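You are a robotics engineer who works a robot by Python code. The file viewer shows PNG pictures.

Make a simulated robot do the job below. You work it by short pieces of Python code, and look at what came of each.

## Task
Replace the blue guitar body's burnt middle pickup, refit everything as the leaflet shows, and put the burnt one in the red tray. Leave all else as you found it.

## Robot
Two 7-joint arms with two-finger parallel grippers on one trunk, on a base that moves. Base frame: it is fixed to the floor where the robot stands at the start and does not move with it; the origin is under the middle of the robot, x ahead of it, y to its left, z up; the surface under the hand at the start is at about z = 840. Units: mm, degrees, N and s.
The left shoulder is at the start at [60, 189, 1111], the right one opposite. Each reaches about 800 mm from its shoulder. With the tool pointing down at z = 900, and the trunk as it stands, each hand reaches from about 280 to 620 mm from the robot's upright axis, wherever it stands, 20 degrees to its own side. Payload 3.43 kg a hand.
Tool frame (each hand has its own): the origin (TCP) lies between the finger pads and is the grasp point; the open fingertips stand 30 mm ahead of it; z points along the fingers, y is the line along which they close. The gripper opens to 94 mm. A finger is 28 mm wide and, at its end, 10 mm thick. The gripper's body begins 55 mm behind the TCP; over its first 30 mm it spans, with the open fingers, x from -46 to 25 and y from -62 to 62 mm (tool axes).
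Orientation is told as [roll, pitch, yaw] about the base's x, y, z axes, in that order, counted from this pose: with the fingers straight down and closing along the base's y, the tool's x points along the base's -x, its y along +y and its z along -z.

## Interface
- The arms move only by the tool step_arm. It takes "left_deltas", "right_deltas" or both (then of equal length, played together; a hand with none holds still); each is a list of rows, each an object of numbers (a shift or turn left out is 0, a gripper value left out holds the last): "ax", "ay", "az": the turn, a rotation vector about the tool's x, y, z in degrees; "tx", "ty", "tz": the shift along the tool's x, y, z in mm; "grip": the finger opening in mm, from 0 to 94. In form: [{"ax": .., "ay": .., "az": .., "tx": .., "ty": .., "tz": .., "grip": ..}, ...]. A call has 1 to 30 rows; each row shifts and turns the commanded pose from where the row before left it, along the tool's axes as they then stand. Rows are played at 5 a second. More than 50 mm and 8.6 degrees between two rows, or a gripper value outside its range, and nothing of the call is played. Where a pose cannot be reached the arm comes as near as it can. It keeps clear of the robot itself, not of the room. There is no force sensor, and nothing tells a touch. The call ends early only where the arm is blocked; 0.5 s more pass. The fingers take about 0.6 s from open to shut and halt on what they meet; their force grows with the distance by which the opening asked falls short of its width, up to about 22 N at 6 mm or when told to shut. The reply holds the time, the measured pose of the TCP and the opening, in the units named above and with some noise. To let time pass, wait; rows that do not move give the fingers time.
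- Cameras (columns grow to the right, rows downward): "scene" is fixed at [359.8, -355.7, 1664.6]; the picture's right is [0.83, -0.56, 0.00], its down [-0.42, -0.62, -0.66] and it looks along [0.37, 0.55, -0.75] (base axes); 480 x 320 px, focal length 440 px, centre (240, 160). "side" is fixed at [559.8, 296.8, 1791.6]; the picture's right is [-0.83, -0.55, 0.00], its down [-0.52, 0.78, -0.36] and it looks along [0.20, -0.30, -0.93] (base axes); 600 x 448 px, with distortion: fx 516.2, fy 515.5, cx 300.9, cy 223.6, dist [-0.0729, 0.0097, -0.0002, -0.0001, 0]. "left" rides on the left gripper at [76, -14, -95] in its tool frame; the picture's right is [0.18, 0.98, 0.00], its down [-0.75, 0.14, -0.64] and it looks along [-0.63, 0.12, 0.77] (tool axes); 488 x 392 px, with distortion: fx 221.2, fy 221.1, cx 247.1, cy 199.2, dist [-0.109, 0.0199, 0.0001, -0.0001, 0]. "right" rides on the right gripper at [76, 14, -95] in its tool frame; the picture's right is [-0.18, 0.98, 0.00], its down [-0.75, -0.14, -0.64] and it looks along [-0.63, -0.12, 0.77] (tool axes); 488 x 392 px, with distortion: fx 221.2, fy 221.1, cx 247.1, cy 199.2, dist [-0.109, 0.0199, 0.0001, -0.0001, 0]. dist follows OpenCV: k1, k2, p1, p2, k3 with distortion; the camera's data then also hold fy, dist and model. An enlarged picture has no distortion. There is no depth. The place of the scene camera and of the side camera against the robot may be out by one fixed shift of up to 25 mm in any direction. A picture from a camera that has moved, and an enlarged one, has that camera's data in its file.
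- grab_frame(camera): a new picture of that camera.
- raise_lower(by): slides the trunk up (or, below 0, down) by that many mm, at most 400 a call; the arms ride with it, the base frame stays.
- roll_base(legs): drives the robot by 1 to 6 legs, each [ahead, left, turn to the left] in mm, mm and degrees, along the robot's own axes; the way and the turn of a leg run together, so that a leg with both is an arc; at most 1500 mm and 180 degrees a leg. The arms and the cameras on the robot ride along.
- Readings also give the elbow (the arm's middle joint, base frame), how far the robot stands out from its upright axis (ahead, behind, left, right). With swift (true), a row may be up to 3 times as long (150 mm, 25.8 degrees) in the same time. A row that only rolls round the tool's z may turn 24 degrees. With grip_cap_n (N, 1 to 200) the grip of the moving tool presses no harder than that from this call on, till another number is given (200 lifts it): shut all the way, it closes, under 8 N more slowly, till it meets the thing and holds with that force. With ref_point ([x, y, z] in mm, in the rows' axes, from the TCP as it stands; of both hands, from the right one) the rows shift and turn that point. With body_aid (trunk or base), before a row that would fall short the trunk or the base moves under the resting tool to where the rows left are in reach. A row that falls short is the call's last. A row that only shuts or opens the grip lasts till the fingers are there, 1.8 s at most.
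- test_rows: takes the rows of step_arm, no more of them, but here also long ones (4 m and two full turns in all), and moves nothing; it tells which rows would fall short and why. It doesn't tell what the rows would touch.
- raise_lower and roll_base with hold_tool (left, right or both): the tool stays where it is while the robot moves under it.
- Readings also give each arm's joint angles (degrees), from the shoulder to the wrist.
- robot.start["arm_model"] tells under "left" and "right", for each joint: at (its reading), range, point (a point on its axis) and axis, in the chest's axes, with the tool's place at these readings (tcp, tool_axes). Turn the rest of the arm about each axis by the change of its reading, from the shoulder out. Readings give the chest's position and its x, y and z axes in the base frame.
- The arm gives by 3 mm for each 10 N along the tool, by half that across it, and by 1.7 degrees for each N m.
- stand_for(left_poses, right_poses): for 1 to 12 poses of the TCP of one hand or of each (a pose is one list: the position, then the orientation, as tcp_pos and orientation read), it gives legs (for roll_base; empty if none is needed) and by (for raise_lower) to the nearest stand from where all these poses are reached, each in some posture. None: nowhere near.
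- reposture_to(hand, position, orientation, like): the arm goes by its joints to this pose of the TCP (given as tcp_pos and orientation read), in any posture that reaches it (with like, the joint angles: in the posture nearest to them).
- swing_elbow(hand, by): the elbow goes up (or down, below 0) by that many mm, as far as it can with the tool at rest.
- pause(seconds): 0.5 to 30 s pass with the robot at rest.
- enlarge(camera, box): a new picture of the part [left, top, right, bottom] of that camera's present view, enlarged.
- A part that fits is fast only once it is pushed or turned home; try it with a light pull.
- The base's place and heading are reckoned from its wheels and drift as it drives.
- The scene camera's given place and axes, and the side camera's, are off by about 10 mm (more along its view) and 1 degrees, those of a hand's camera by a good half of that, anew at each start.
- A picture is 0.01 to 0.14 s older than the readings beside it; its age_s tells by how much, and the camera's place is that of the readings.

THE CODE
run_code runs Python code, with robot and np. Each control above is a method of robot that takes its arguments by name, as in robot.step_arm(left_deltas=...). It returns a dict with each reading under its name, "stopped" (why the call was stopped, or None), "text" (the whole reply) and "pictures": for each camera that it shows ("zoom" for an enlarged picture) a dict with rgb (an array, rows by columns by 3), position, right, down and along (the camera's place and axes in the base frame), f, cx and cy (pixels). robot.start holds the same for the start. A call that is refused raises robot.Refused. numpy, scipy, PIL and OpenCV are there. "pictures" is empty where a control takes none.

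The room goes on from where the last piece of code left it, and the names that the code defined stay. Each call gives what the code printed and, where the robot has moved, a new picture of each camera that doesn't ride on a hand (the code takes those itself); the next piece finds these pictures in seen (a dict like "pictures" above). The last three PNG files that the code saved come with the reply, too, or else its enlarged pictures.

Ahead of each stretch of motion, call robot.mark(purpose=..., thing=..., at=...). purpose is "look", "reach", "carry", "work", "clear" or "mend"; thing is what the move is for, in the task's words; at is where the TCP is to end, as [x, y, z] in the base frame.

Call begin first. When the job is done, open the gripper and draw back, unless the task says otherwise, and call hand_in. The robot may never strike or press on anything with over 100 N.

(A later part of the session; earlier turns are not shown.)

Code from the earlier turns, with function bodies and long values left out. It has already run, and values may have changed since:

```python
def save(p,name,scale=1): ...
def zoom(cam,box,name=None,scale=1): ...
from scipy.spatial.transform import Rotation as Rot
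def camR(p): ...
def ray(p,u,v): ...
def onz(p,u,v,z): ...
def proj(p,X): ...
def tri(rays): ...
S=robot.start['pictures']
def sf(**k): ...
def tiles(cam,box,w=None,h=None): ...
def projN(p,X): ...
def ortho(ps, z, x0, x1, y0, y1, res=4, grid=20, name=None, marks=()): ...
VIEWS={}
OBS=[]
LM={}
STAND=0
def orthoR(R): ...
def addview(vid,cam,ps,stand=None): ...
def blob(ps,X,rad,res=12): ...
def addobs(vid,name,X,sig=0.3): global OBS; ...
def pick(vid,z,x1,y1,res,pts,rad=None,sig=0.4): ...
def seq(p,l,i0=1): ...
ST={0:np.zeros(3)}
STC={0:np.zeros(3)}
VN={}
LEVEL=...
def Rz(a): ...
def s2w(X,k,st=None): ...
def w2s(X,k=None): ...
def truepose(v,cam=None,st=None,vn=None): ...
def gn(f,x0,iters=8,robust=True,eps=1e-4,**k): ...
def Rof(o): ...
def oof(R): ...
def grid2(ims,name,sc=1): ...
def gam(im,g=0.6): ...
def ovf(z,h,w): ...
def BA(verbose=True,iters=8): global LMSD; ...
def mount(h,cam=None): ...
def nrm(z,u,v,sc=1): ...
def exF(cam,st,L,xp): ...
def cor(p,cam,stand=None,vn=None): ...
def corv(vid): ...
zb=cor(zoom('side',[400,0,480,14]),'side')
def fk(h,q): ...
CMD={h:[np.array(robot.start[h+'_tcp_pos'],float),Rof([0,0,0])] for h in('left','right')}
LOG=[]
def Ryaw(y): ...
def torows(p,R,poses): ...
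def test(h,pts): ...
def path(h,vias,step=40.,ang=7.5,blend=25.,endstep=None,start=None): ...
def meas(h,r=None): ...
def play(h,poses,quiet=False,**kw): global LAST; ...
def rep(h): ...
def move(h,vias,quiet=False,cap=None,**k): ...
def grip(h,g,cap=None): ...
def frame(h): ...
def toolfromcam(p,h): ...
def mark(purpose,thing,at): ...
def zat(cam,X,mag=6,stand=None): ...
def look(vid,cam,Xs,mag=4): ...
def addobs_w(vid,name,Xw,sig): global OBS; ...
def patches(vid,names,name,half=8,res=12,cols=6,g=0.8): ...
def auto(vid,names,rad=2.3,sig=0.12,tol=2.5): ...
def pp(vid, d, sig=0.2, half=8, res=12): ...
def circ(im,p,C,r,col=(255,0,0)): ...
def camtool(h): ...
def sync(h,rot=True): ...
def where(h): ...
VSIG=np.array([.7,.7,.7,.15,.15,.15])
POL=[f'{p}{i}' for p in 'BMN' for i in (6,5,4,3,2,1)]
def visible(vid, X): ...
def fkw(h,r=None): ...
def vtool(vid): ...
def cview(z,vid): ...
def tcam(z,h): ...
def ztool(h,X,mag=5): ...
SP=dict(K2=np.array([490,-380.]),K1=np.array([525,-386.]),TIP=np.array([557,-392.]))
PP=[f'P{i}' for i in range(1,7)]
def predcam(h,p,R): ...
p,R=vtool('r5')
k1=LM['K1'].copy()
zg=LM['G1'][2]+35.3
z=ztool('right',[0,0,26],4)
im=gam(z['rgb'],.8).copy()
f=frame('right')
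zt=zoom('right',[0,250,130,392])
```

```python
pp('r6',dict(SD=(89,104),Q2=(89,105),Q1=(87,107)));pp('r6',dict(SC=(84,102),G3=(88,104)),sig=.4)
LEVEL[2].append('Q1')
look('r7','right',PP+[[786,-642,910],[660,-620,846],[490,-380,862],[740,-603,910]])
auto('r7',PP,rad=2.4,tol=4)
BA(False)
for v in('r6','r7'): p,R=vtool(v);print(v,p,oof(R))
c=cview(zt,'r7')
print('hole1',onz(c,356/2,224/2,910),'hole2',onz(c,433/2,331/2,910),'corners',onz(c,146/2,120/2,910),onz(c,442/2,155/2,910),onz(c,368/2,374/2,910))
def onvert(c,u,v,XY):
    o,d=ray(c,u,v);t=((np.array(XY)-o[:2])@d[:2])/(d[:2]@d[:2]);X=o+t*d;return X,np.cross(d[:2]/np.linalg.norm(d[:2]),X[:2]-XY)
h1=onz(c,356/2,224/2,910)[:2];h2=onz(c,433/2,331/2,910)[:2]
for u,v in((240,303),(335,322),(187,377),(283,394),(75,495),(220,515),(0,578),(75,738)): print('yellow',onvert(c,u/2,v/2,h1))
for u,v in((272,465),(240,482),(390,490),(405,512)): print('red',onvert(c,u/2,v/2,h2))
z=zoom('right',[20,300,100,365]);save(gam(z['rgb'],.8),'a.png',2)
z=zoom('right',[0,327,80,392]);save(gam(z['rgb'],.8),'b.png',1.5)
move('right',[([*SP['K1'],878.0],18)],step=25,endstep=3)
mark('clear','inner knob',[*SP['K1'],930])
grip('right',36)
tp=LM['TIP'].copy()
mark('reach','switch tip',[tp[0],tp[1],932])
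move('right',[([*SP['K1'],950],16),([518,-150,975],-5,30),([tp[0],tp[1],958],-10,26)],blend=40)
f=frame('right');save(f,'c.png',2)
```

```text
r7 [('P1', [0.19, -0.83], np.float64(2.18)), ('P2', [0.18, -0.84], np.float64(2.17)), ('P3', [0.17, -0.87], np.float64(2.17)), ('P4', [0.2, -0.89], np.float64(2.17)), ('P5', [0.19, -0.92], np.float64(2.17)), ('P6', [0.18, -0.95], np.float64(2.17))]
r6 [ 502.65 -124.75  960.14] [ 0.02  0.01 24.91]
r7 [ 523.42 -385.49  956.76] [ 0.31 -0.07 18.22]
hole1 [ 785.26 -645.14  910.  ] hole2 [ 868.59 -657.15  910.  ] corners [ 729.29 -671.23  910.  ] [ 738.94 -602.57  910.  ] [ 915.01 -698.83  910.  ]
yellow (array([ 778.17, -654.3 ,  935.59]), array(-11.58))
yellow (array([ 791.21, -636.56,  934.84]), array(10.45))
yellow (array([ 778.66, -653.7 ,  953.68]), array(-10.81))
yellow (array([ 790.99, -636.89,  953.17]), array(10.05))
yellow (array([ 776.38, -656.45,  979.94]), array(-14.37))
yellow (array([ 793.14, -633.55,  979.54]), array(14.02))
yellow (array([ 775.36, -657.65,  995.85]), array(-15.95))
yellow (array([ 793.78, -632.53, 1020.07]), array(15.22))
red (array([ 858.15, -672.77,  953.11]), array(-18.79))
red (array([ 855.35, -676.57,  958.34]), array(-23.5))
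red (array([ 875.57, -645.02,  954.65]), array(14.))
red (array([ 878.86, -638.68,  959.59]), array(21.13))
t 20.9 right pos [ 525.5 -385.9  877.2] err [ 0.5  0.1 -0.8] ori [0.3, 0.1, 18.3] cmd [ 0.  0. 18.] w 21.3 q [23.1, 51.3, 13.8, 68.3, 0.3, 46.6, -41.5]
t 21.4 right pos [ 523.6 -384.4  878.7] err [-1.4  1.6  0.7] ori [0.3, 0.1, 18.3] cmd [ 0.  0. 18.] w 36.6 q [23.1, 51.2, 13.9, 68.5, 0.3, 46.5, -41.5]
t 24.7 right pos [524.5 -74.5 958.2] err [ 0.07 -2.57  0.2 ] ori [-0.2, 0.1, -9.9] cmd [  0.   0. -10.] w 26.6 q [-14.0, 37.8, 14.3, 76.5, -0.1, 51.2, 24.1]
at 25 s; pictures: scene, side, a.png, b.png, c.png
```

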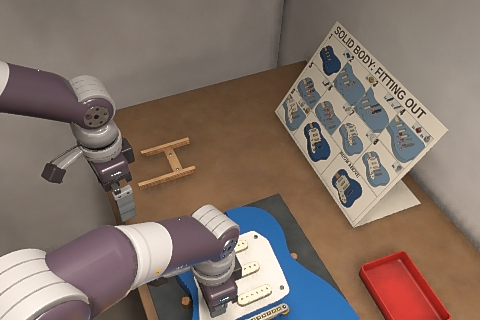

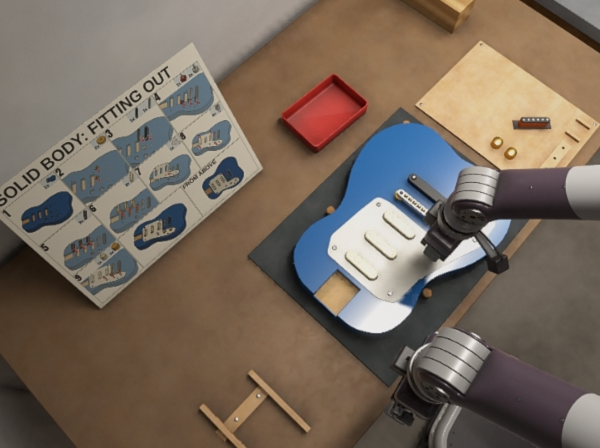

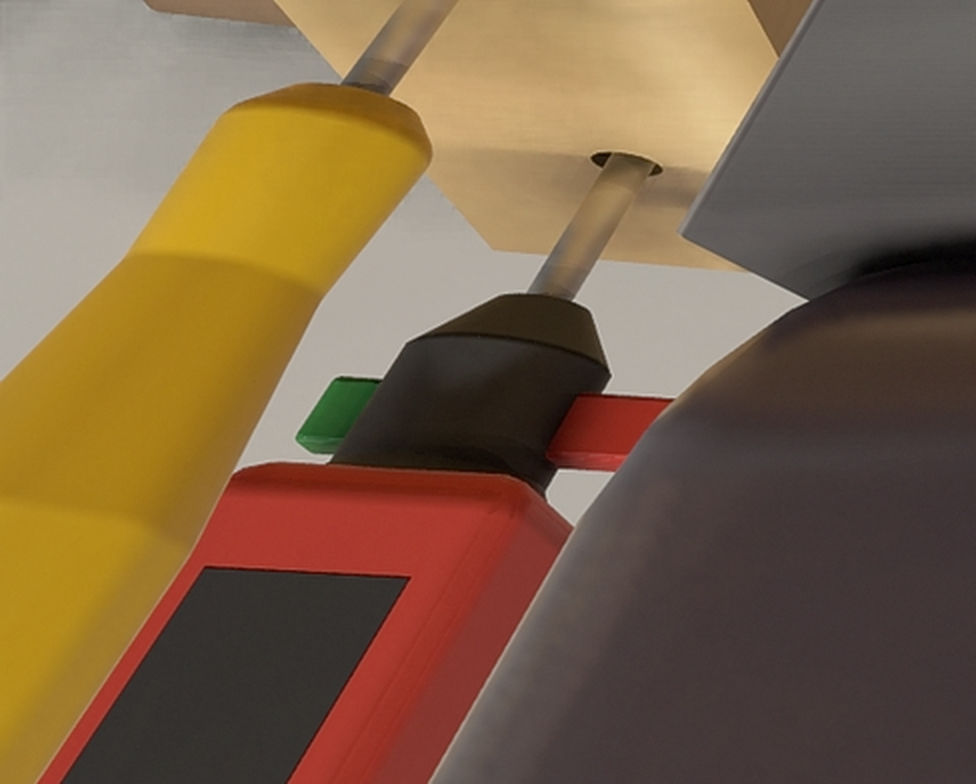

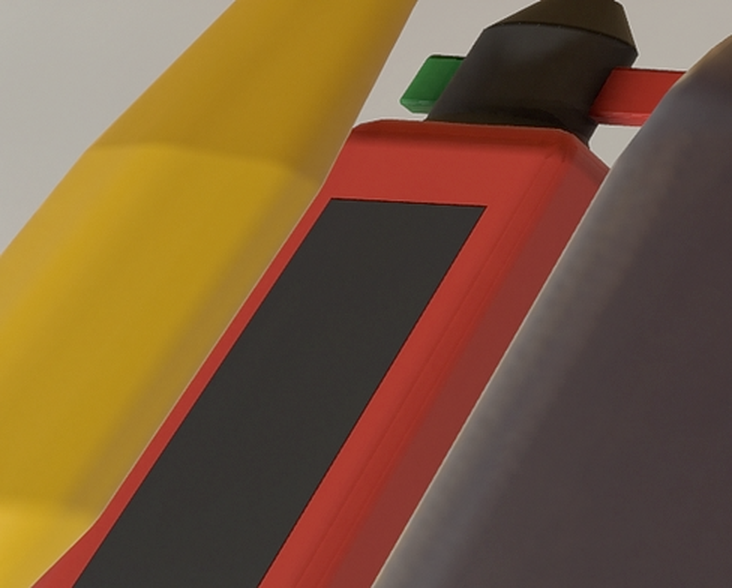

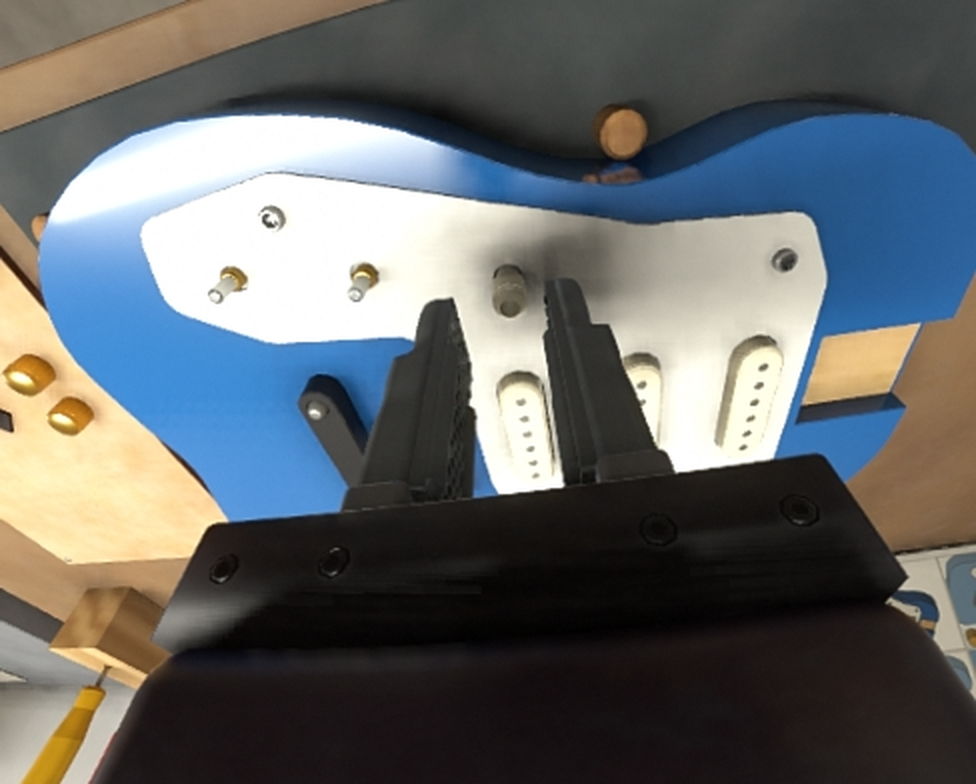

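```python
def pnp(vid):
    V=VIEWS[vid];ob=[o for o in OBS if o[0]==vid and o[1] in LMSD]
    P=np.array([LM[o[1]] for o in ob]);a=np.array([o[2:] for o in ob])
    def f(x):
        pos,R=truepose(V,vn=x);c=(P-pos)@R.T
        return np.r_[((c[:,:2]/c[:,2:]-a[:,:2])/a[:,2:]).ravel(),x/VSIG]
    s=gn(f,np.zeros(6));VN[vid]=s.x;p,R=vtool(vid)
    print(vid,len(ob),'rms %.2f'%np.sqrt(np.mean(s.fun[:-6]**2)),'vn',s.x,'tool',p,oof(R));return p,R
look('r8','right',POL+['SD','SC','Q1','Q2','G2','G3','TIP',[786,-642,1000]])
auto('r8',POL,tol=3)
pnp('r8');print('cmd',CMD['right'][0],'fk',fkw('right')[0])
patches('r8',['SD','SC','G2','G3','Q2','Q1','TIP'],'a.png')
z=zoom('right',[0,290,110,392]);zt2=z;save(gam(z['rgb'],.8),'b.png',2)
LAST=robot.pause(seconds=0.6);rep('right')
look('r9','right',POL);auto('r9',POL,tol=3);pnp('r9');print('fk',fkw('right')[0])
```

```text
r8 [('B6', [1.25, -0.19], np.float64(2.33)), ('B5', [1.29, -0.2], np.float64(2.34)), ('B4', [1.44, -0.23], np.float64(2.31)), ('B3', [1.39, -0.25], np.float64(2.34)), ('B2', [1.56, -0.28], np.float64(2.29)), ('B1', [1.6, -0.26], np.float64(2.29)), ('M6', [1.33, 0.04], np.float64(2.31)), ('N6', [1.32, 0.39], np.float64(2.29)), ('N5', [1.34, 0.38], np.float64(2.3)), ('N4', [1.39, 0.36], np.float64(2.3)), ('N3', [1.46, 0.32], np.float64(2.31)), ('N2', [1.56, 0.31], np.float64(2.3)), ('N1', [1.59, 0.26], np.float64(2.32))]
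r8 13 rms 0.27 vn [-0.25 -0.71  0.31  0.06  0.02  0.01] tool [524.7  -73.92 958.29] [ -0.07   0.11 -10.01]
cmd [524.43 -71.93 958.  ] fk [523.19 -74.33 960.65]
t 25.3 right pos [524.5 -74.5 958.2] err [ 0.07 -2.57  0.2 ] ori [-0.2, 0.1, -9.9] cmd [  0.   0. -10.] w 26.6 q [-14.0, 37.9, 14.3, 76.5, -0.1, 51.2, 24.1]
r9 [('B6', [1.37, -0.17], np.float64(2.31)), ('B5', [1.43, -0.17], np.float64(2.3)), ('B4', [1.5, -0.18], np.float64(2.29)), ('B3', [1.56, -0.21], np.float64(2.29)), ('B2', [1.61, -0.21], np.float64(2.29)), ('B1', [1.66, -0.2], np.float64(2.28)), ('M6', [1.39, 0.04], np.float64(2.32)), ('N6', [1.38, 0.41], np.float64(2.3)), ('N5', [1.43, 0.4], np.float64(2.28)), ('N4', [1.47, 0.38], np.float64(2.29)), ('N3', [1.55, 0.34], np.float64(2.3)), ('N2', [1.64, 0.32], np.float64(2.29)), ('N1', [1.62, 0.31], np.float64(2.33))]
r9 13 rms 0.25 vn [-0.25 -0.82  0.18  0.05  0.    0.02] tool [524.67 -73.9  958.35] [ -0.09   0.09 -10.02]
fk [522.93 -74.41 959.83]
at 25 s; pictures: scene, side, a.png, b.png
```

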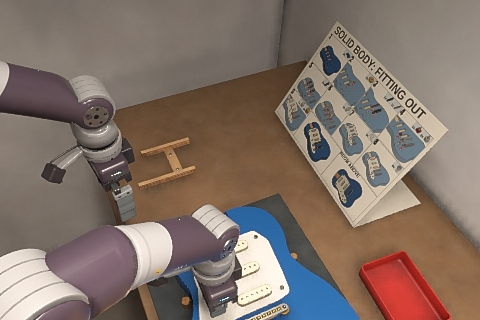

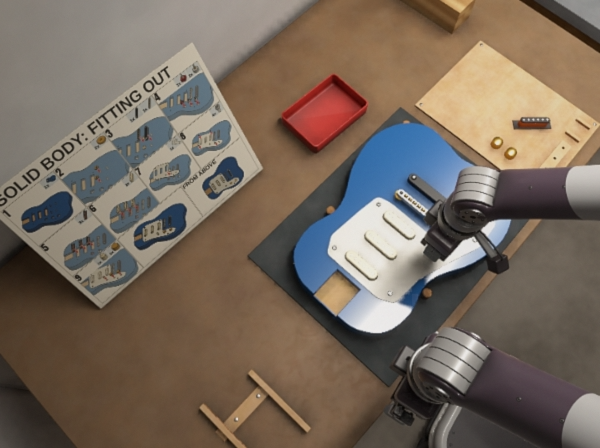

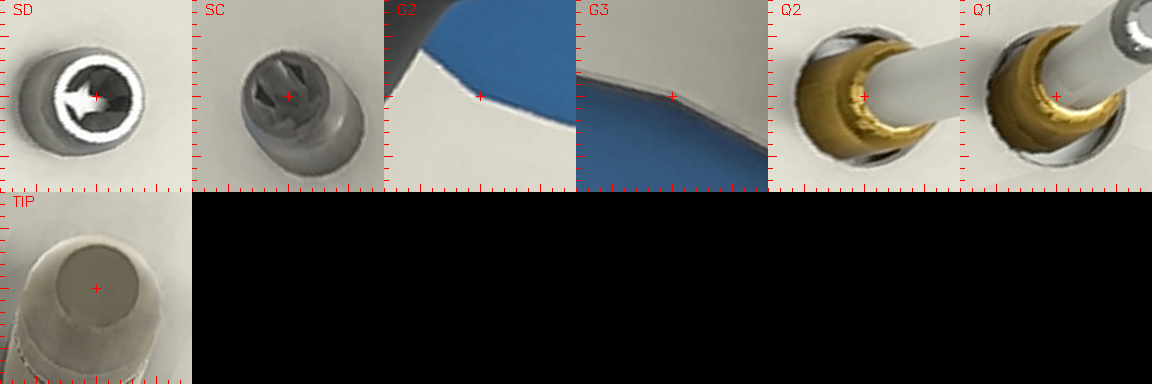

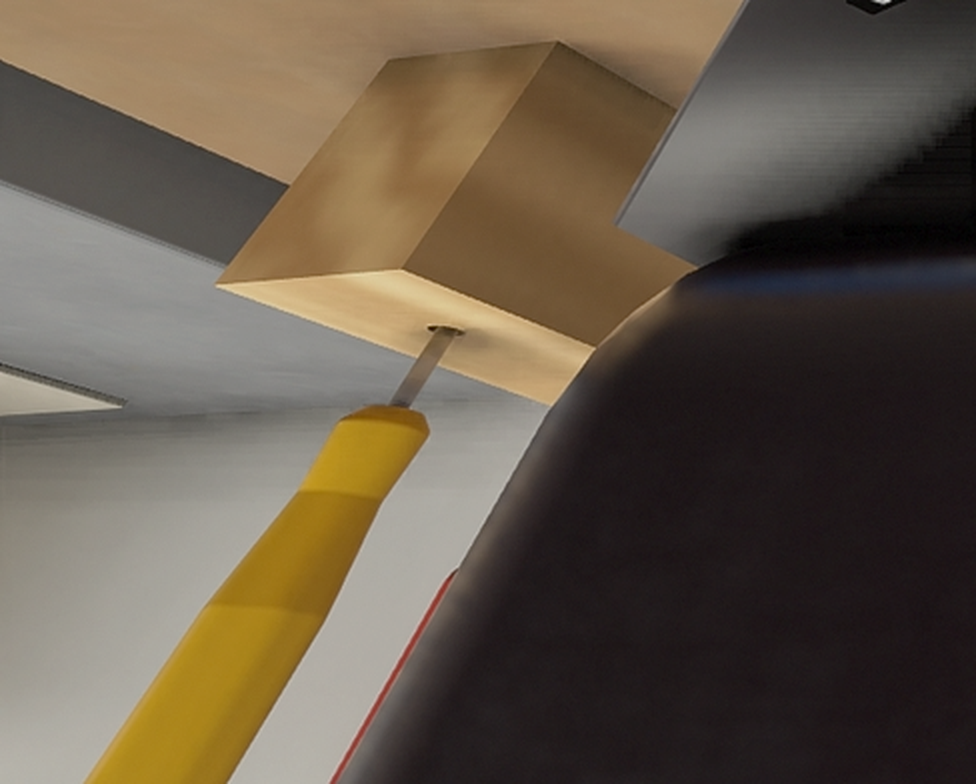

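```python
pp('r8',dict(SD=(99,97),SC=(94,93),G2=(94,97),Q2=(98,97),Q1=(96,97),TIP=(97,94)));OBS=[o for o in OBS if o[0]!='r9']
c=cview(zt2,'r8')
CMD['right'][0]=CMD['right'][0]+[0.2,-1.7,0]
tp=np.array([524.5,-71.95,932])
move('right',[([tp[0],tp[1],948],-10,22),(tp,-10,22)],step=15,endstep=5,blend=6)
look('r10','right',POL+['Q1','Q2','SD']);auto('r10',POL,tol=3);pnp('r10');print(fkw('right')[0])
z1=zat('right',LM['TIP']-[0,0,8],5)
grip('right',0);print(fkw('right')[0])
mark('work','switch tip',[tp[0],tp[1],958])
move('right',[([tp[0],tp[1],958],-10)],step=8,endstep=8)
z=ztool('right',[0,0,26],5);im=gam(z['rgb'],.8).copy();circ(im,z,[0,0,32.5],6);circ(im,z,[0,0,15],3.4);grid2([gam(z1['rgb'],.8),im],'a.png',1.3)
```

```text
t 26.2 right pos [524.3 -71.5 932.9] err [-0.2   0.45  0.9 ] ori [-0.2, 0.2, -9.9] cmd [  0.   0. -10.] w 22.8 q [-14.3, 39.9, 15.7, 76.3, -0.1, 48.1, 24.4]
r10 [('B6', [0.75, 1.05], np.float64(2.32)), ('B5', [0.72, 1.06], np.float64(2.33)), ('B4', [0.78, 1.02], np.float64(2.32)), ('M6', [0.73, 0.95], np.float64(2.32)), ('M5', [0.74, 0.95], np.float64(2.31)), ('M3', [0.19, 0.3], np.float64(2.43)), ('M1', [1.05, -0.11], np.float64(1.72)), ('N6', [0.67, 0.99], np.float64(2.28)), ('N5', [0.68, 0.99], np.float64(2.28)), ('N4', [0.67, 1.02], np.float64(2.28))]
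r10 10 rms 2.73 vn [-1.11 -0.07 -0.18  0.05 -0.   -0.02] tool [523.89 -71.69 932.83] [-0.15  0.16 -9.93]
[521.95 -72.1  934.7 ]
t 26.8 right pos [524.7 -72.  933.2] err [ 0.2  -0.05  1.2 ] ori [-0.2, 0.2, -9.9] cmd [  0.   0. -10.] w 11.6 q [-14.2, 40.0, 15.6, 76.1, -0.1, 48.3, 24.3]
[522.9  -72.72 935.36]
t 28.1 right pos [523.6 -71.  957.7] err [-0.9   0.95 -0.3 ] ori [-0.3, 0.2, -9.9] cmd [  0.   0. -10.] w 11.6 q [-14.3, 37.8, 14.4, 76.4, -0.1, 51.4, 24.4]
at 28 s; pictures: scene, side, a.png
```

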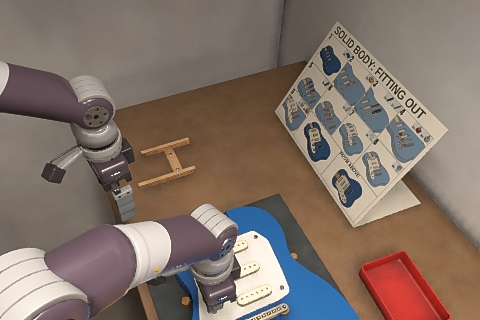

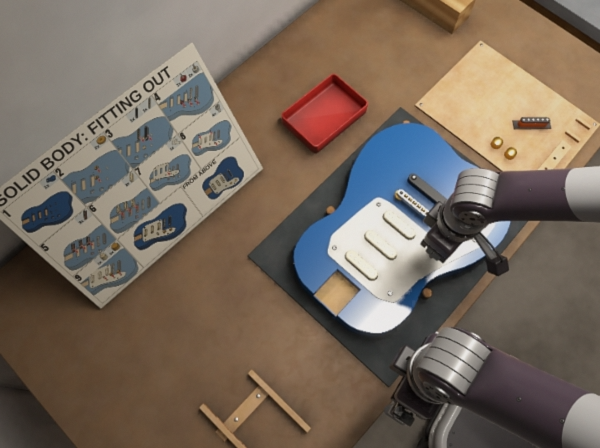

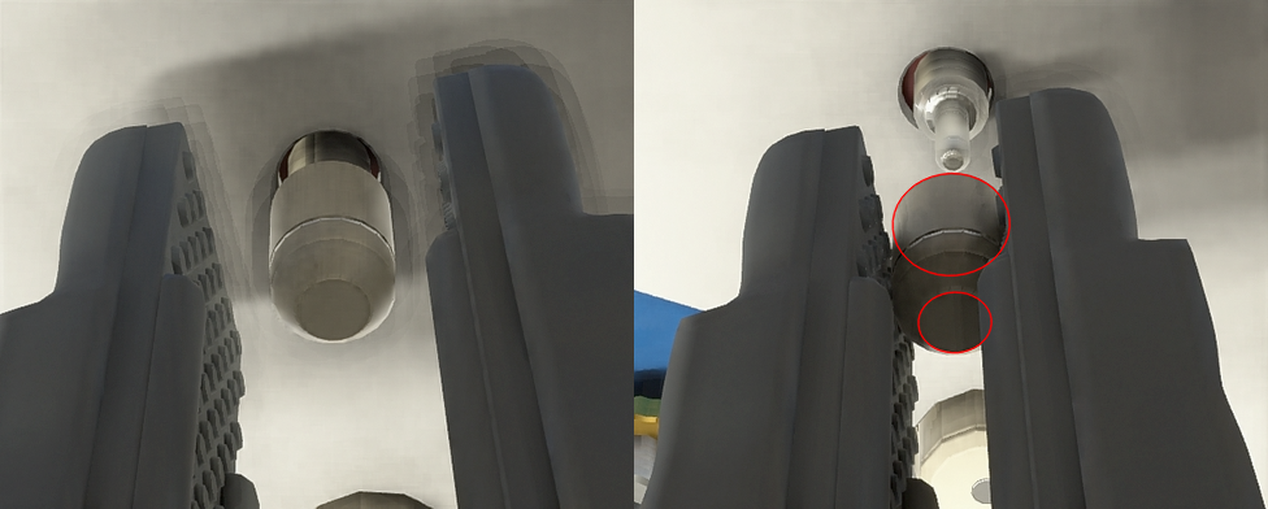

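```python
OBS=[o for o in OBS if not(o[0]=='r10' and o[1] in('M3','M1'))]
look('r11','right',POL+['Q1','Q2','SD','SC',[524.4,-72,892]]);auto('r11',POL,tol=2);pnp('r11')
LM['Q3']=np.array([*LM['TIP'][:2],LM['G1'][2]])
patches('r11',['SD','SC','Q2','Q1','Q3'],'a.png')
mark('carry','switch tip',[*SP['TIP'],878.3])
move('right',[([528,-120,962],-10),([540,-300,945],-10),([SP['TIP'][0]-1,SP['TIP'][1],900],-10),([*SP['TIP'],878.2],-10)],blend=30,endstep=3)
mark('clear','switch tip',[*SP['TIP'],1168])
grip('right',24)
z=zat('right',[*SP['TIP'],855],3);save(gam(z['rgb'],.8),'b.png',1.5)
```

```text
r11 [('M6', [0.75, -0.07], np.float64(2.31)), ('M5', [0.75, -0.07], np.float64(2.32)), ('M4', [0.8, -0.06], np.float64(2.29)), ('M3', [0.79, -0.07], np.float64(2.32)), ('M2', [0.79, -0.06], np.float64(2.33)), ('M1', [0.86, -0.02], np.float64(2.31)), ('N6', [0.74, 0.1], np.float64(2.28)), ('N5', [0.77, 0.09], np.float64(2.28)), ('N4', [0.77, 0.09], np.float64(2.29)), ('N3', [0.83, 0.04], np.float64(2.3)), ('N2', [0.9, 0.04], np.float64(2.29)), ('N1', [0.91, 0.03], np.float64(2.29))]
r11 12 rms 0.20 vn [-0.07 -0.4   0.01  0.03  0.   -0.01] tool [523.57 -71.37 957.62] [-0.16  0.12 -9.99]
t 30.9 right pos [ 557.2 -391.2  880.2] err [0.2 0.8 2. ] ori [-0.3, 0.0, -9.9] cmd [  0.   0. -10.] w 11.6 q [22.2, 58.4, 10.8, 57.1, -0.1, 53.5, -12.2]
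t 32.2 right pos [ 557.5 -391.2  877.5] err [ 0.5  0.8 -0.7] ori [-0.2, 0.1, -9.9] cmd [  0.   0. -10.] w 23.2 q [22.1, 58.4, 11.0, 57.2, -0.2, 53.3, -12.0]
at 32 s; pictures: scene, side, a.png, b.png
```

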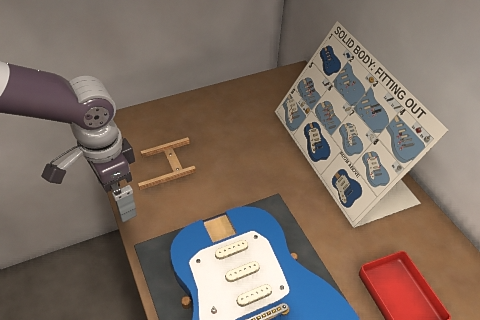

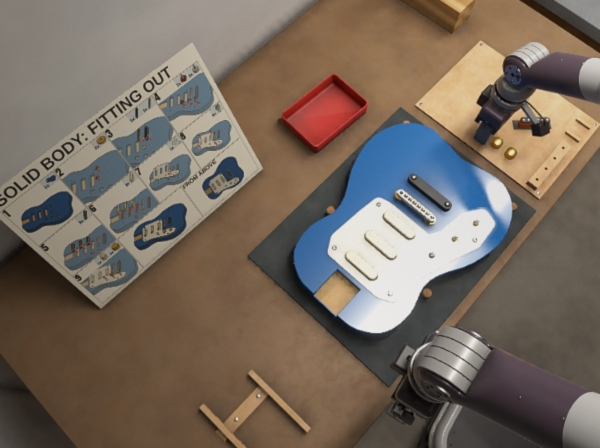

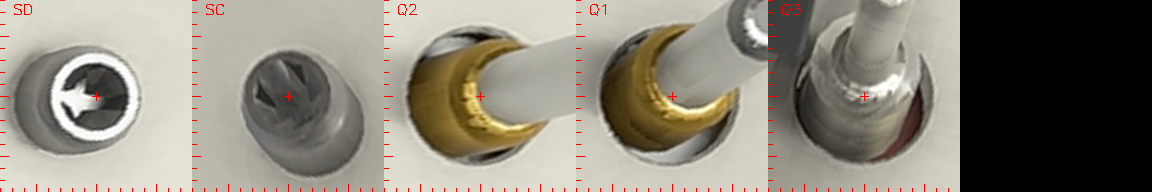

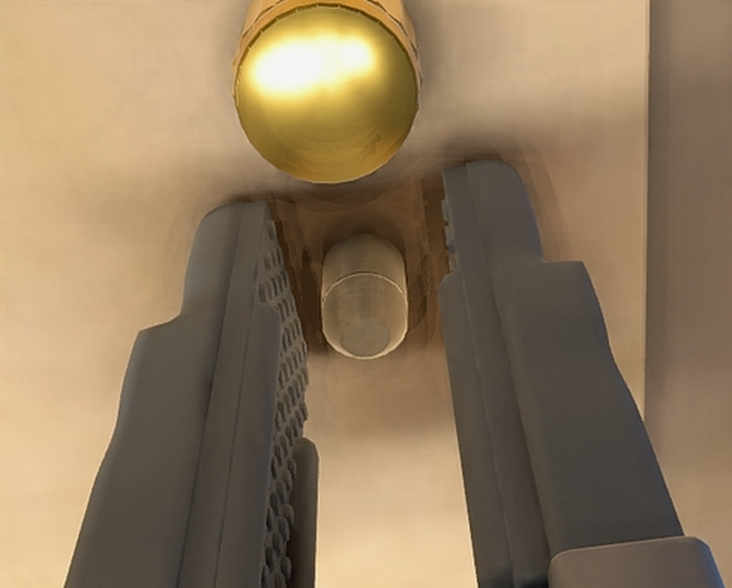

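```python
pp('r11',dict(SD=(96,97),SC=(95,94),Q2=(94,96),Q1=(94,97),Q3=(97,94)));LEVEL[2].append('Q3')
T1side=tiles('side',[310,165,510,320]);addview('side1','side',T1side)
def body(r):
    global LAST
    LAST=r;LOG.append({k:v for k,v in r.items() if k!='pictures'});print(r['text'])
body(robot.raise_lower(by=280))
for h in CMD: CMD[h][0]=CMD[h][0]+[0,0,280];rep(h)
```

```text
t: 36.0
left_tcp_pos: [463.1, 167.9, 1329.9]
left_orientation: [0.1, 0.0, 0.0]
left_gripper_width: 94.1
left_joint angles: [-2.9, 20.2, 7.4, 97.6, 0.0, 54.8, 2.9]
left_elbow: [219.5, 179.3, 1665.9]
right_tcp_pos: [557.1, -390.2, 1155.6]
right_orientation: [-0.2, 0.2, -9.9]
right_gripper_width: 23.2
right_joint angles: [22.1, 60.3, 6.5, 60.6, -0.1, 52.5, -12.0]
right_elbow: [336.1, -299.2, 1500.6]
trunk travel left (down, up): [-963.0, 27.0]
robot x, y, heading: [0.7, 0.4, -0.1]
stands out: [608.0, 230.0, 257.0, 442.0]
chest position: [2.6, -2.3, 1390.2]
chest axes: [[1.0, 0.0, -0.0022], [0.0, 1.0, 0.0007], [0.0022, -0.0007, 1.0]]
t 36.0 left pos [ 463.1  167.9 1329.9] err [ 1.2 -0.2 -1.3] ori [0.1, 0.0, 0.0] cmd [0. 0. 0.] w 94.1 q [-2.9, 20.2, 7.4, 97.6, 0.0, 54.8, 2.9]
t 36.0 right pos [ 557.1 -390.2 1155.6] err [ 0.1  1.8 -2.6] ori [-0.2, 0.2, -9.9] cmd [  0.   0. -10.] w 23.2 q [22.1, 60.3, 6.5, 60.6, -0.1, 52.5, -12.0]
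at 36 s; pictures: scene, side, 253_zoom.png, 254_zoom.png, 255_zoom.png
```

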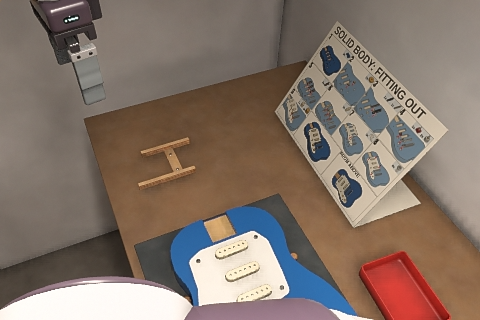

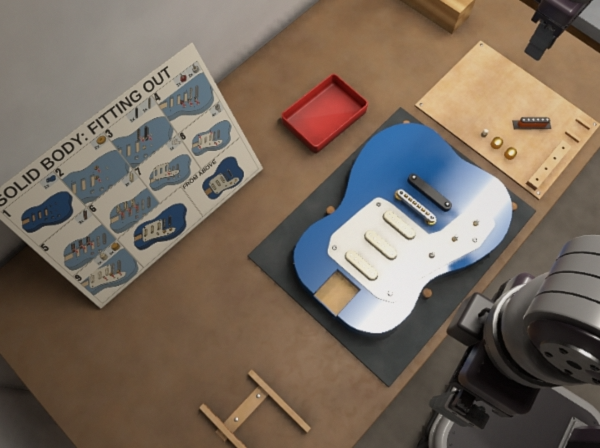

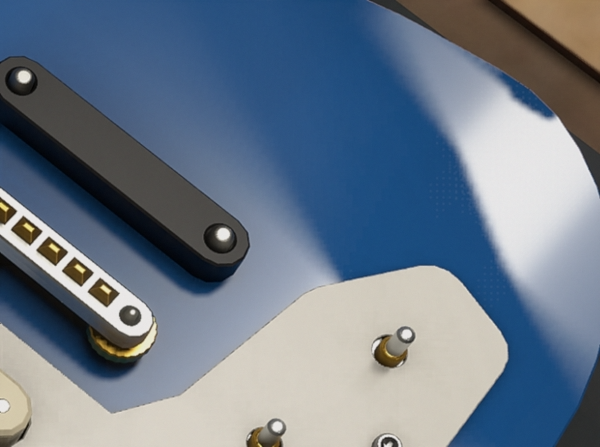

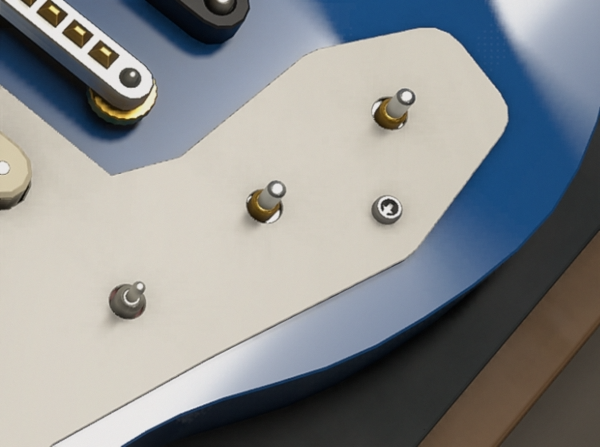

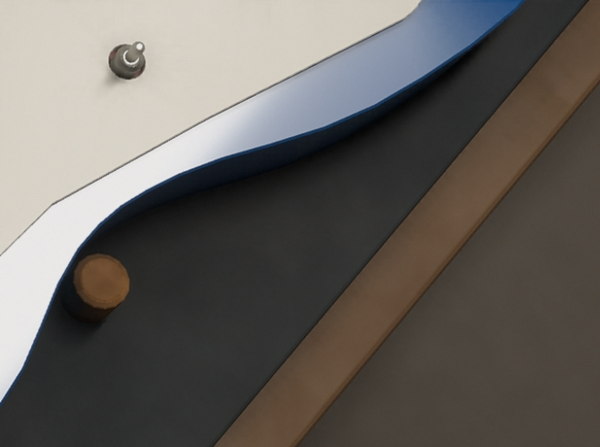

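```python
def testR(h,poses):
    r=robot.test_rows(**{h+'_deltas':torows(*CMD[h],poses)});print(r['text'][:260])
for z in(830,900):
  for y in(0,-60,-120):
    Rp=Rot.from_euler('y',30,degrees=True).as_matrix()@Ryaw(0)
    print(z,y,Rp[:,2],end=' ')
    testR('right',[(np.array([300,y,z+30.]),Rp),(np.array([200,y,z]),Rp)]+[(np.array([x,y,z]),Rp) for x in(175,150,125,100,75,50,25,0,-25,-50)])
f=frame('right');save(f,'a.png',2);f=frame('left');save(f,'b.png',2)
```

```text
830 0 [-0.5   0.   -0.87] right hand would fall short: row 7, 8, 9, 10, 11, 12 (row 7: the arm would meet the robot's body; short by 16.0 mm and 0.0 degrees; the last pose is in reach with the trunk moved by -150.0 mm; with body_aid the robot looks for a place from which the rows are i
830 -60 [-0.5   0.   -0.87] right hand would fall short: row 8, 9, 10, 11, 12 (row 8: the arm would meet the robot's body; short by 16.0 mm and 0.0 degrees; another posture of the arm reaches the last pose; with body_aid the robot looks for a place from which the rows are in reach)
830 -120 [-0.5   0.   -0.87] right hand would fall short: row 9, 10, 11, 12 (row 9: the arm would meet the robot's body; short by 15.0 mm and 0.0 degrees; another posture of the arm reaches the last pose; with body_aid the robot looks for a place from which the rows are in reach)
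900 0 [-0.5   0.   -0.87] right hand would fall short: row 8, 9, 10, 11, 12 (row 8: the arm would meet the robot's body; short by 16.0 mm and 0.0 degrees; no clear posture reaches the last pose from here; it does with the base -141.0 mm ahead and 141.0 to the left; it does with the too
900 -60 [-0.5   0.   -0.87] right hand would fall short: row 9, 10, 11, 12 (row 9: the arm would meet the robot's body; short by 24.0 mm and 0.0 degrees; no clear posture reaches the last pose from here; it does with the base 0.0 mm ahead and 100.0 to the left; it does with the tool turn
900 -120 [-0.5   0.   -0.87] right hand would fall short: row 9, 10, 11, 12 (row 9: the arm would meet the robot's body; short by 17.0 mm and 0.0 degrees; another posture of the arm reaches the last pose; with body_aid the robot looks for a place from which the rows are in reach)
at 36 s; pictures: scene, side, a.png, b.png
```

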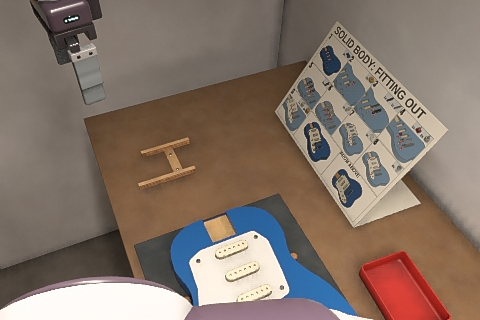

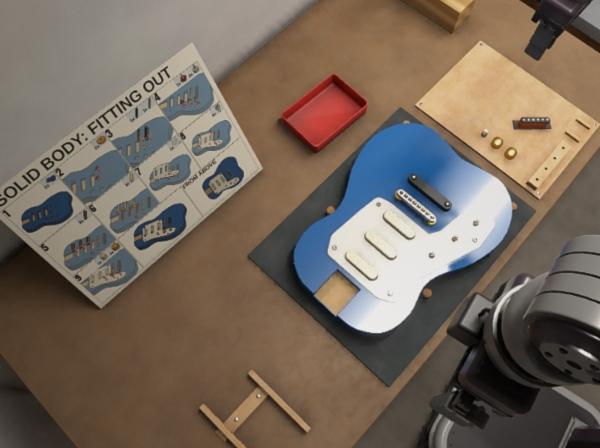

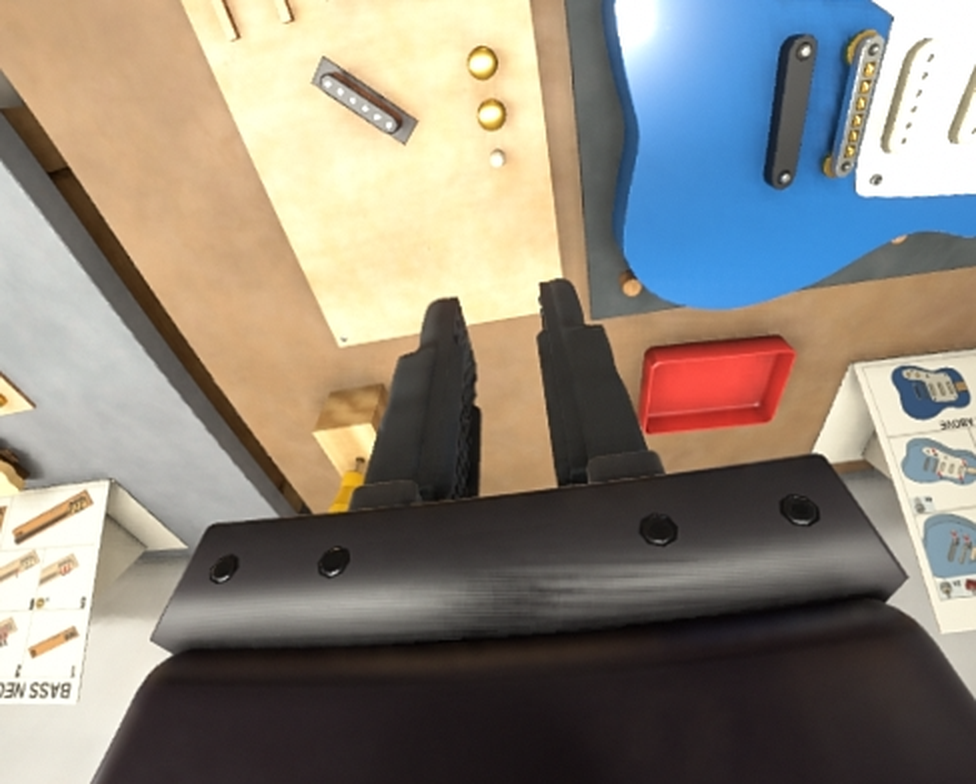

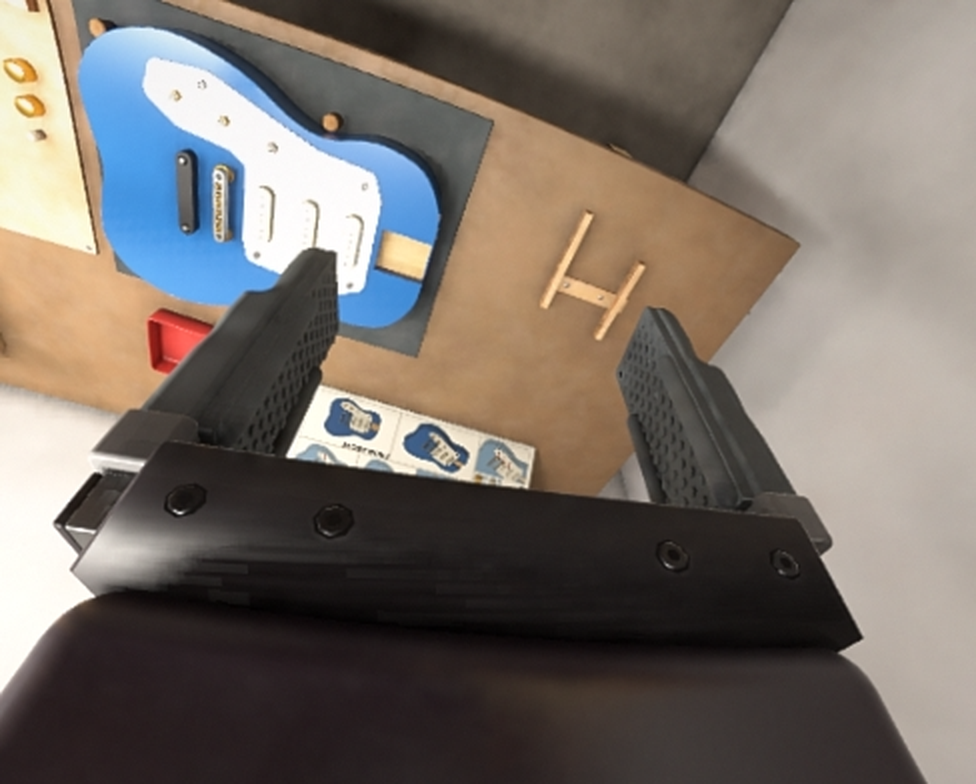

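```python
def drive(xy,hd,hold=None):
    global STAND
    x,y,h0=LAST['robot x, y, heading'];d=Rz(-h0)[:2,:2]@(np.array(xy)-[x,y]);th=np.radians(hd-h0)
    V=np.eye(2) if abs(th)<1e-4 else np.array([[np.sin(th),-(1-np.cos(th))],[1-np.cos(th),np.sin(th)]])/th
    a=np.linalg.solve(V,d);leg=[round(float(a[0]),1),round(float(a[1]),1),round(float(hd-h0),2)];print('leg',leg)
    body(robot.roll_base(legs=[leg],**({'hold_tool':hold} if hold else {})))
    x1,y1,h1=LAST['robot x, y, heading'];Rd=Rz(h1-h0)
    for h in CMD:
        if hold in(h,'both'): continue
        CMD[h]=[Rd@(CMD[h][0]-[x,y,0])+[x1,y1,0],Rd@CMD[h][1]]
    k=STAND+1;STC[k]=np.array([x1,y1,0.]);ST[k]=np.r_[(s2w(STC[k],STAND)-STC[k])[:2],ST[STAND][2]];STAND=k
    for h in CMD: rep(h)
mark('reach','screwdriver',[785,-645,1020])
drive([188,-236],30)
f=frame('right');save(f,'a.png',2)
```

```text
leg [121.4, -279.9, 30.1]
t: 38.7
left_tcp_pos: [512.5, 131.8, 1331.4]
left_orientation: [0.1, 0.1, 28.7]
left_gripper_width: 94.1
left_joint angles: [-3.0, 20.1, 7.3, 97.6, 0.0, 55.0, 3.0]
left_elbow: [288.1, 26.4, 1666.1]
right_tcp_pos: [862.7, -311.6, 1156.5]
right_orientation: [-0.1, 0.2, 18.9]
right_gripper_width: 23.2
right_joint angles: [22.1, 60.1, 6.5, 60.8, -0.1, 52.5, -12.0]
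right_elbow: [627.3, -336.8, 1498.2]
trunk travel left (down, up): [-962.0, 28.0]
robot x, y, heading: [187.2, -236.7, 28.7]
stands out: [608.0, 235.0, 256.0, 442.0]
chest position: [191.6, -236.8, 1390.7]
chest axes: [[0.8761, 0.4821, -0.0024], [-0.4821, 0.8761, 0.001], [0.0026, 0.0003, 1.0]]
t 38.7 left pos [ 512.5  131.8 1331.4] err [ 1.94 -0.64  0.2 ] ori [0.1, 0.1, 28.7] cmd [ 0.   0.  28.8] w 94.1 q [-3.0, 20.1, 7.3, 97.6, 0.0, 55.0, 3.0]
t 38.7 right pos [ 862.7 -311.6 1156.5] err [-1.03  0.96 -1.7 ] ori [-0.1, 0.2, 18.9] cmd [ 0.   0.  18.8] w 23.2 q [22.1, 60.1, 6.5, 60.8, -0.1, 52.5, -12.0]
at 39 s; pictures: scene, side, a.png
```

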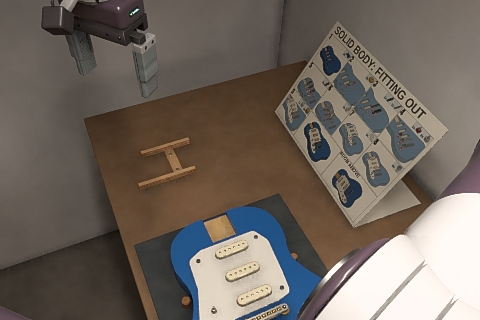

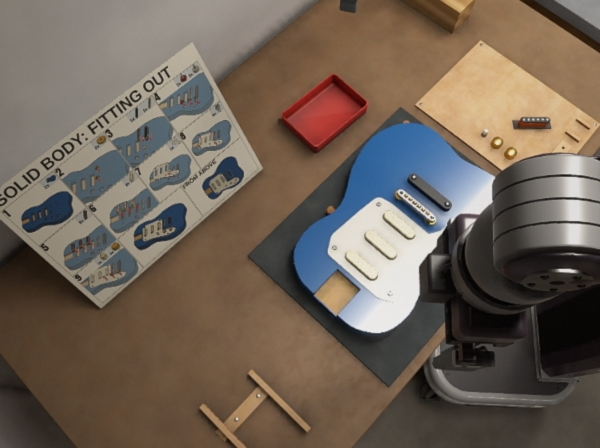

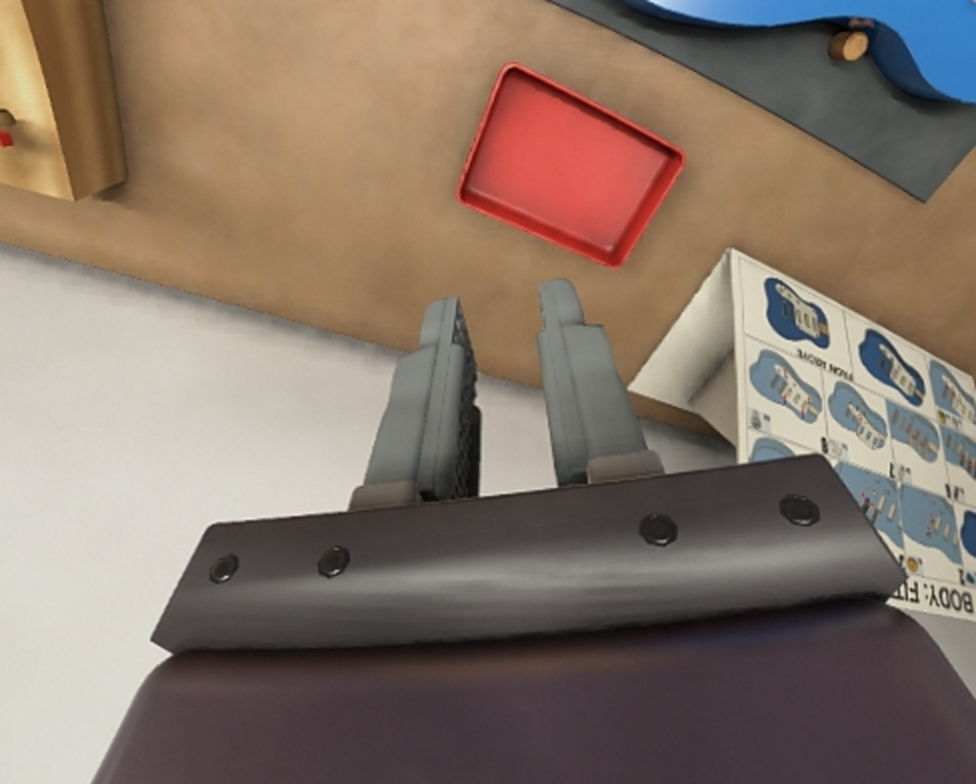

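```python
addview('r12','right',[zoom('right',[215,15,355,145])]);VIEWS['r12']['full']=f
move('right',[([800,-480,1160],5,40),([755,-640,1140],-9,56)],blend=60)
f=frame('right');save(f,'a.png',2)
z=zoom('right',[170,90,330,260]);save(gam(z['rgb'],.8),'b.png',2)
```

```text
t 41.3 right pos [ 756.7 -638.3 1138.6] err [ 1.7  1.7 -1.4] ori [-0.3, -0.1, -9.0] cmd [ 0.  0. -9.] w 58.6 q [60.7, 53.1, 12.9, 70.5, -0.4, 43.2, -22.6]
at 41 s; pictures: scene, side, a.png, b.png
```

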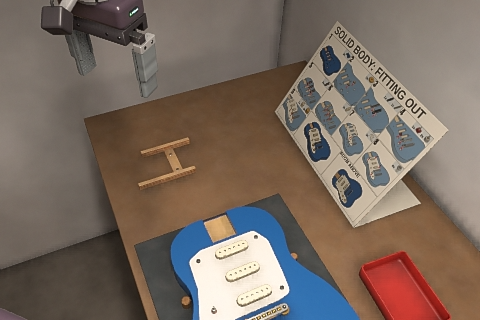

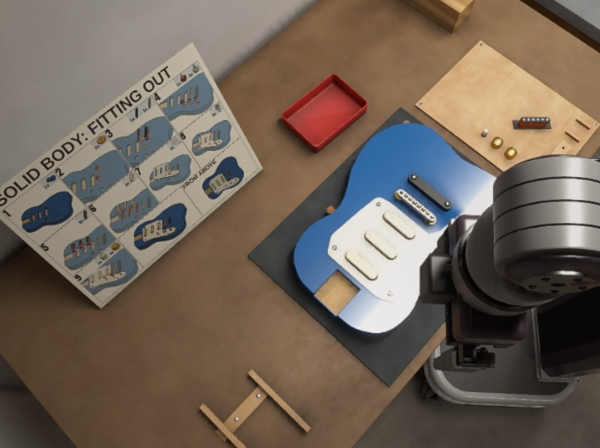

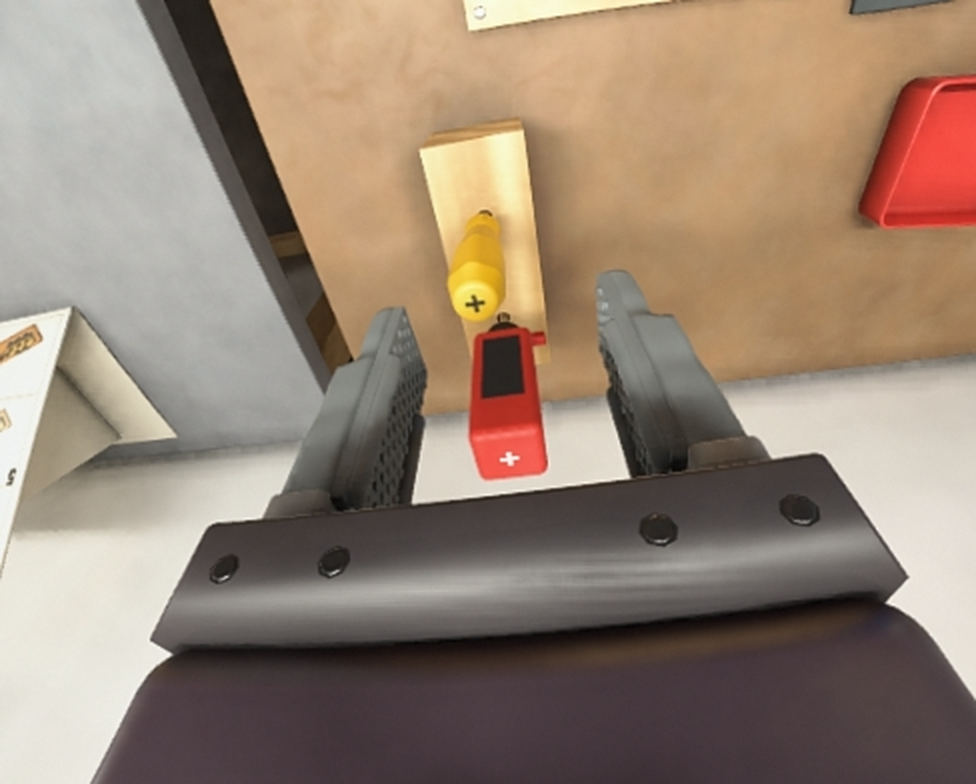

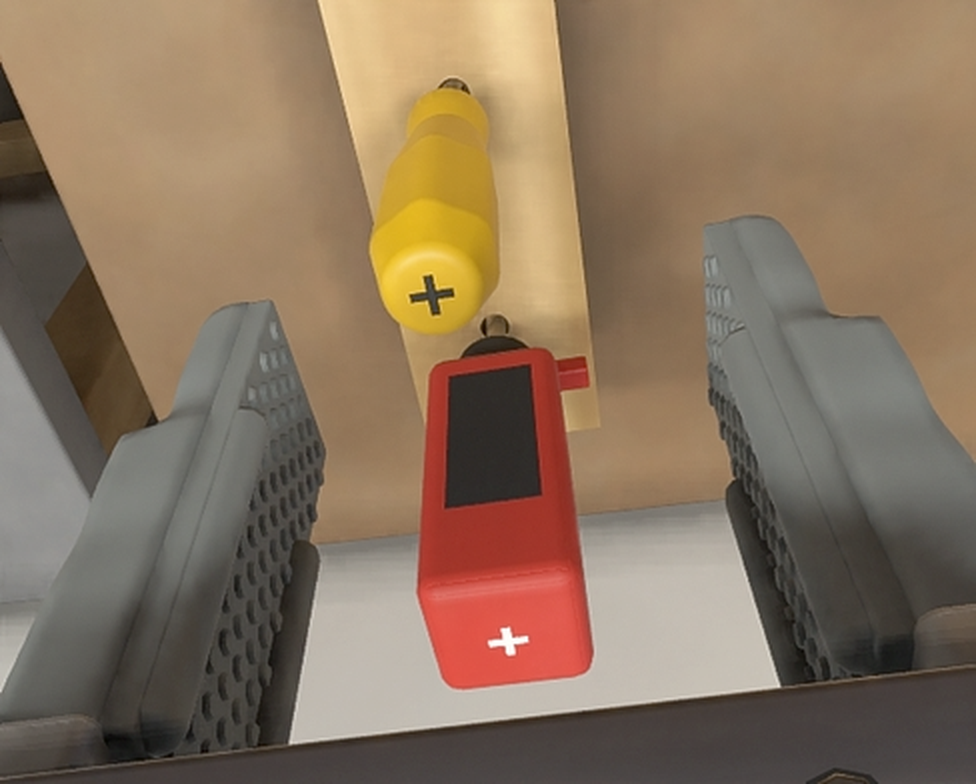

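```python
def addpx(vid,name,z,u,v,sig=0.3,sc=1,X0=None):
    global OBS
    n=nrm(z,u,v,sc);OBS=[o for o in OBS if not(o[0]==vid and o[1]==name)]
    if name not in LM: LM[name]=np.array(X0,float)
    V=VIEWS[vid];d=np.linalg.norm(LM[name]-V['pos']);OBS.append((vid,name,n[0],n[1],sig/d))
for n,uv,X in(('BK1',(893,293),[740.7,-602.3,910]),('BK2',(1161,29),[730.5,-671.3,910]),('BK3',(767,617),[740.7,-603,840]),('BK4',(1022,364),[730.3,-671.8,840])): addpx('side0',n,zb,*uv,0.3,2,X)
for n,uv in(('BK1',(442,155)),('BK2',(146,120))): addpx('r7',n,zt,*uv,0.4,2)
addpx('r7','HY',zt,356,224,.4,2,[785,-645,910]);addpx('r7','HR',zt,433,331,.5,2,[868,-657,910])
for n,uv in(('BK1',(403,269)),('BK2',(217,285)),('BK3',(556,41)),('BK4',(388,60)),('HY',(446,330))): addpx('r8',n,zt2,*uv,0.7,2)
LEVEL+= [['BK1','BK2','HY','HR'],['BK3','BK4']]
za=zoom('right',[198,50,279,115]);zy=zoom('right',[198,100,279,165]);zn=zoom('right',[205,0,286,65])
addview('r13','right',[za,zy,zn]);VIEWS['r13']['full']=f
grid2([gam(za['rgb'],.9),gam(zy['rgb'],1.2),zn['rgb']],'a.png',1.3)
zn0=zat('side',[668,-612,846],6);save(zn0,'b.png')
```

```text
at 41 s; pictures: a.png, b.png
```

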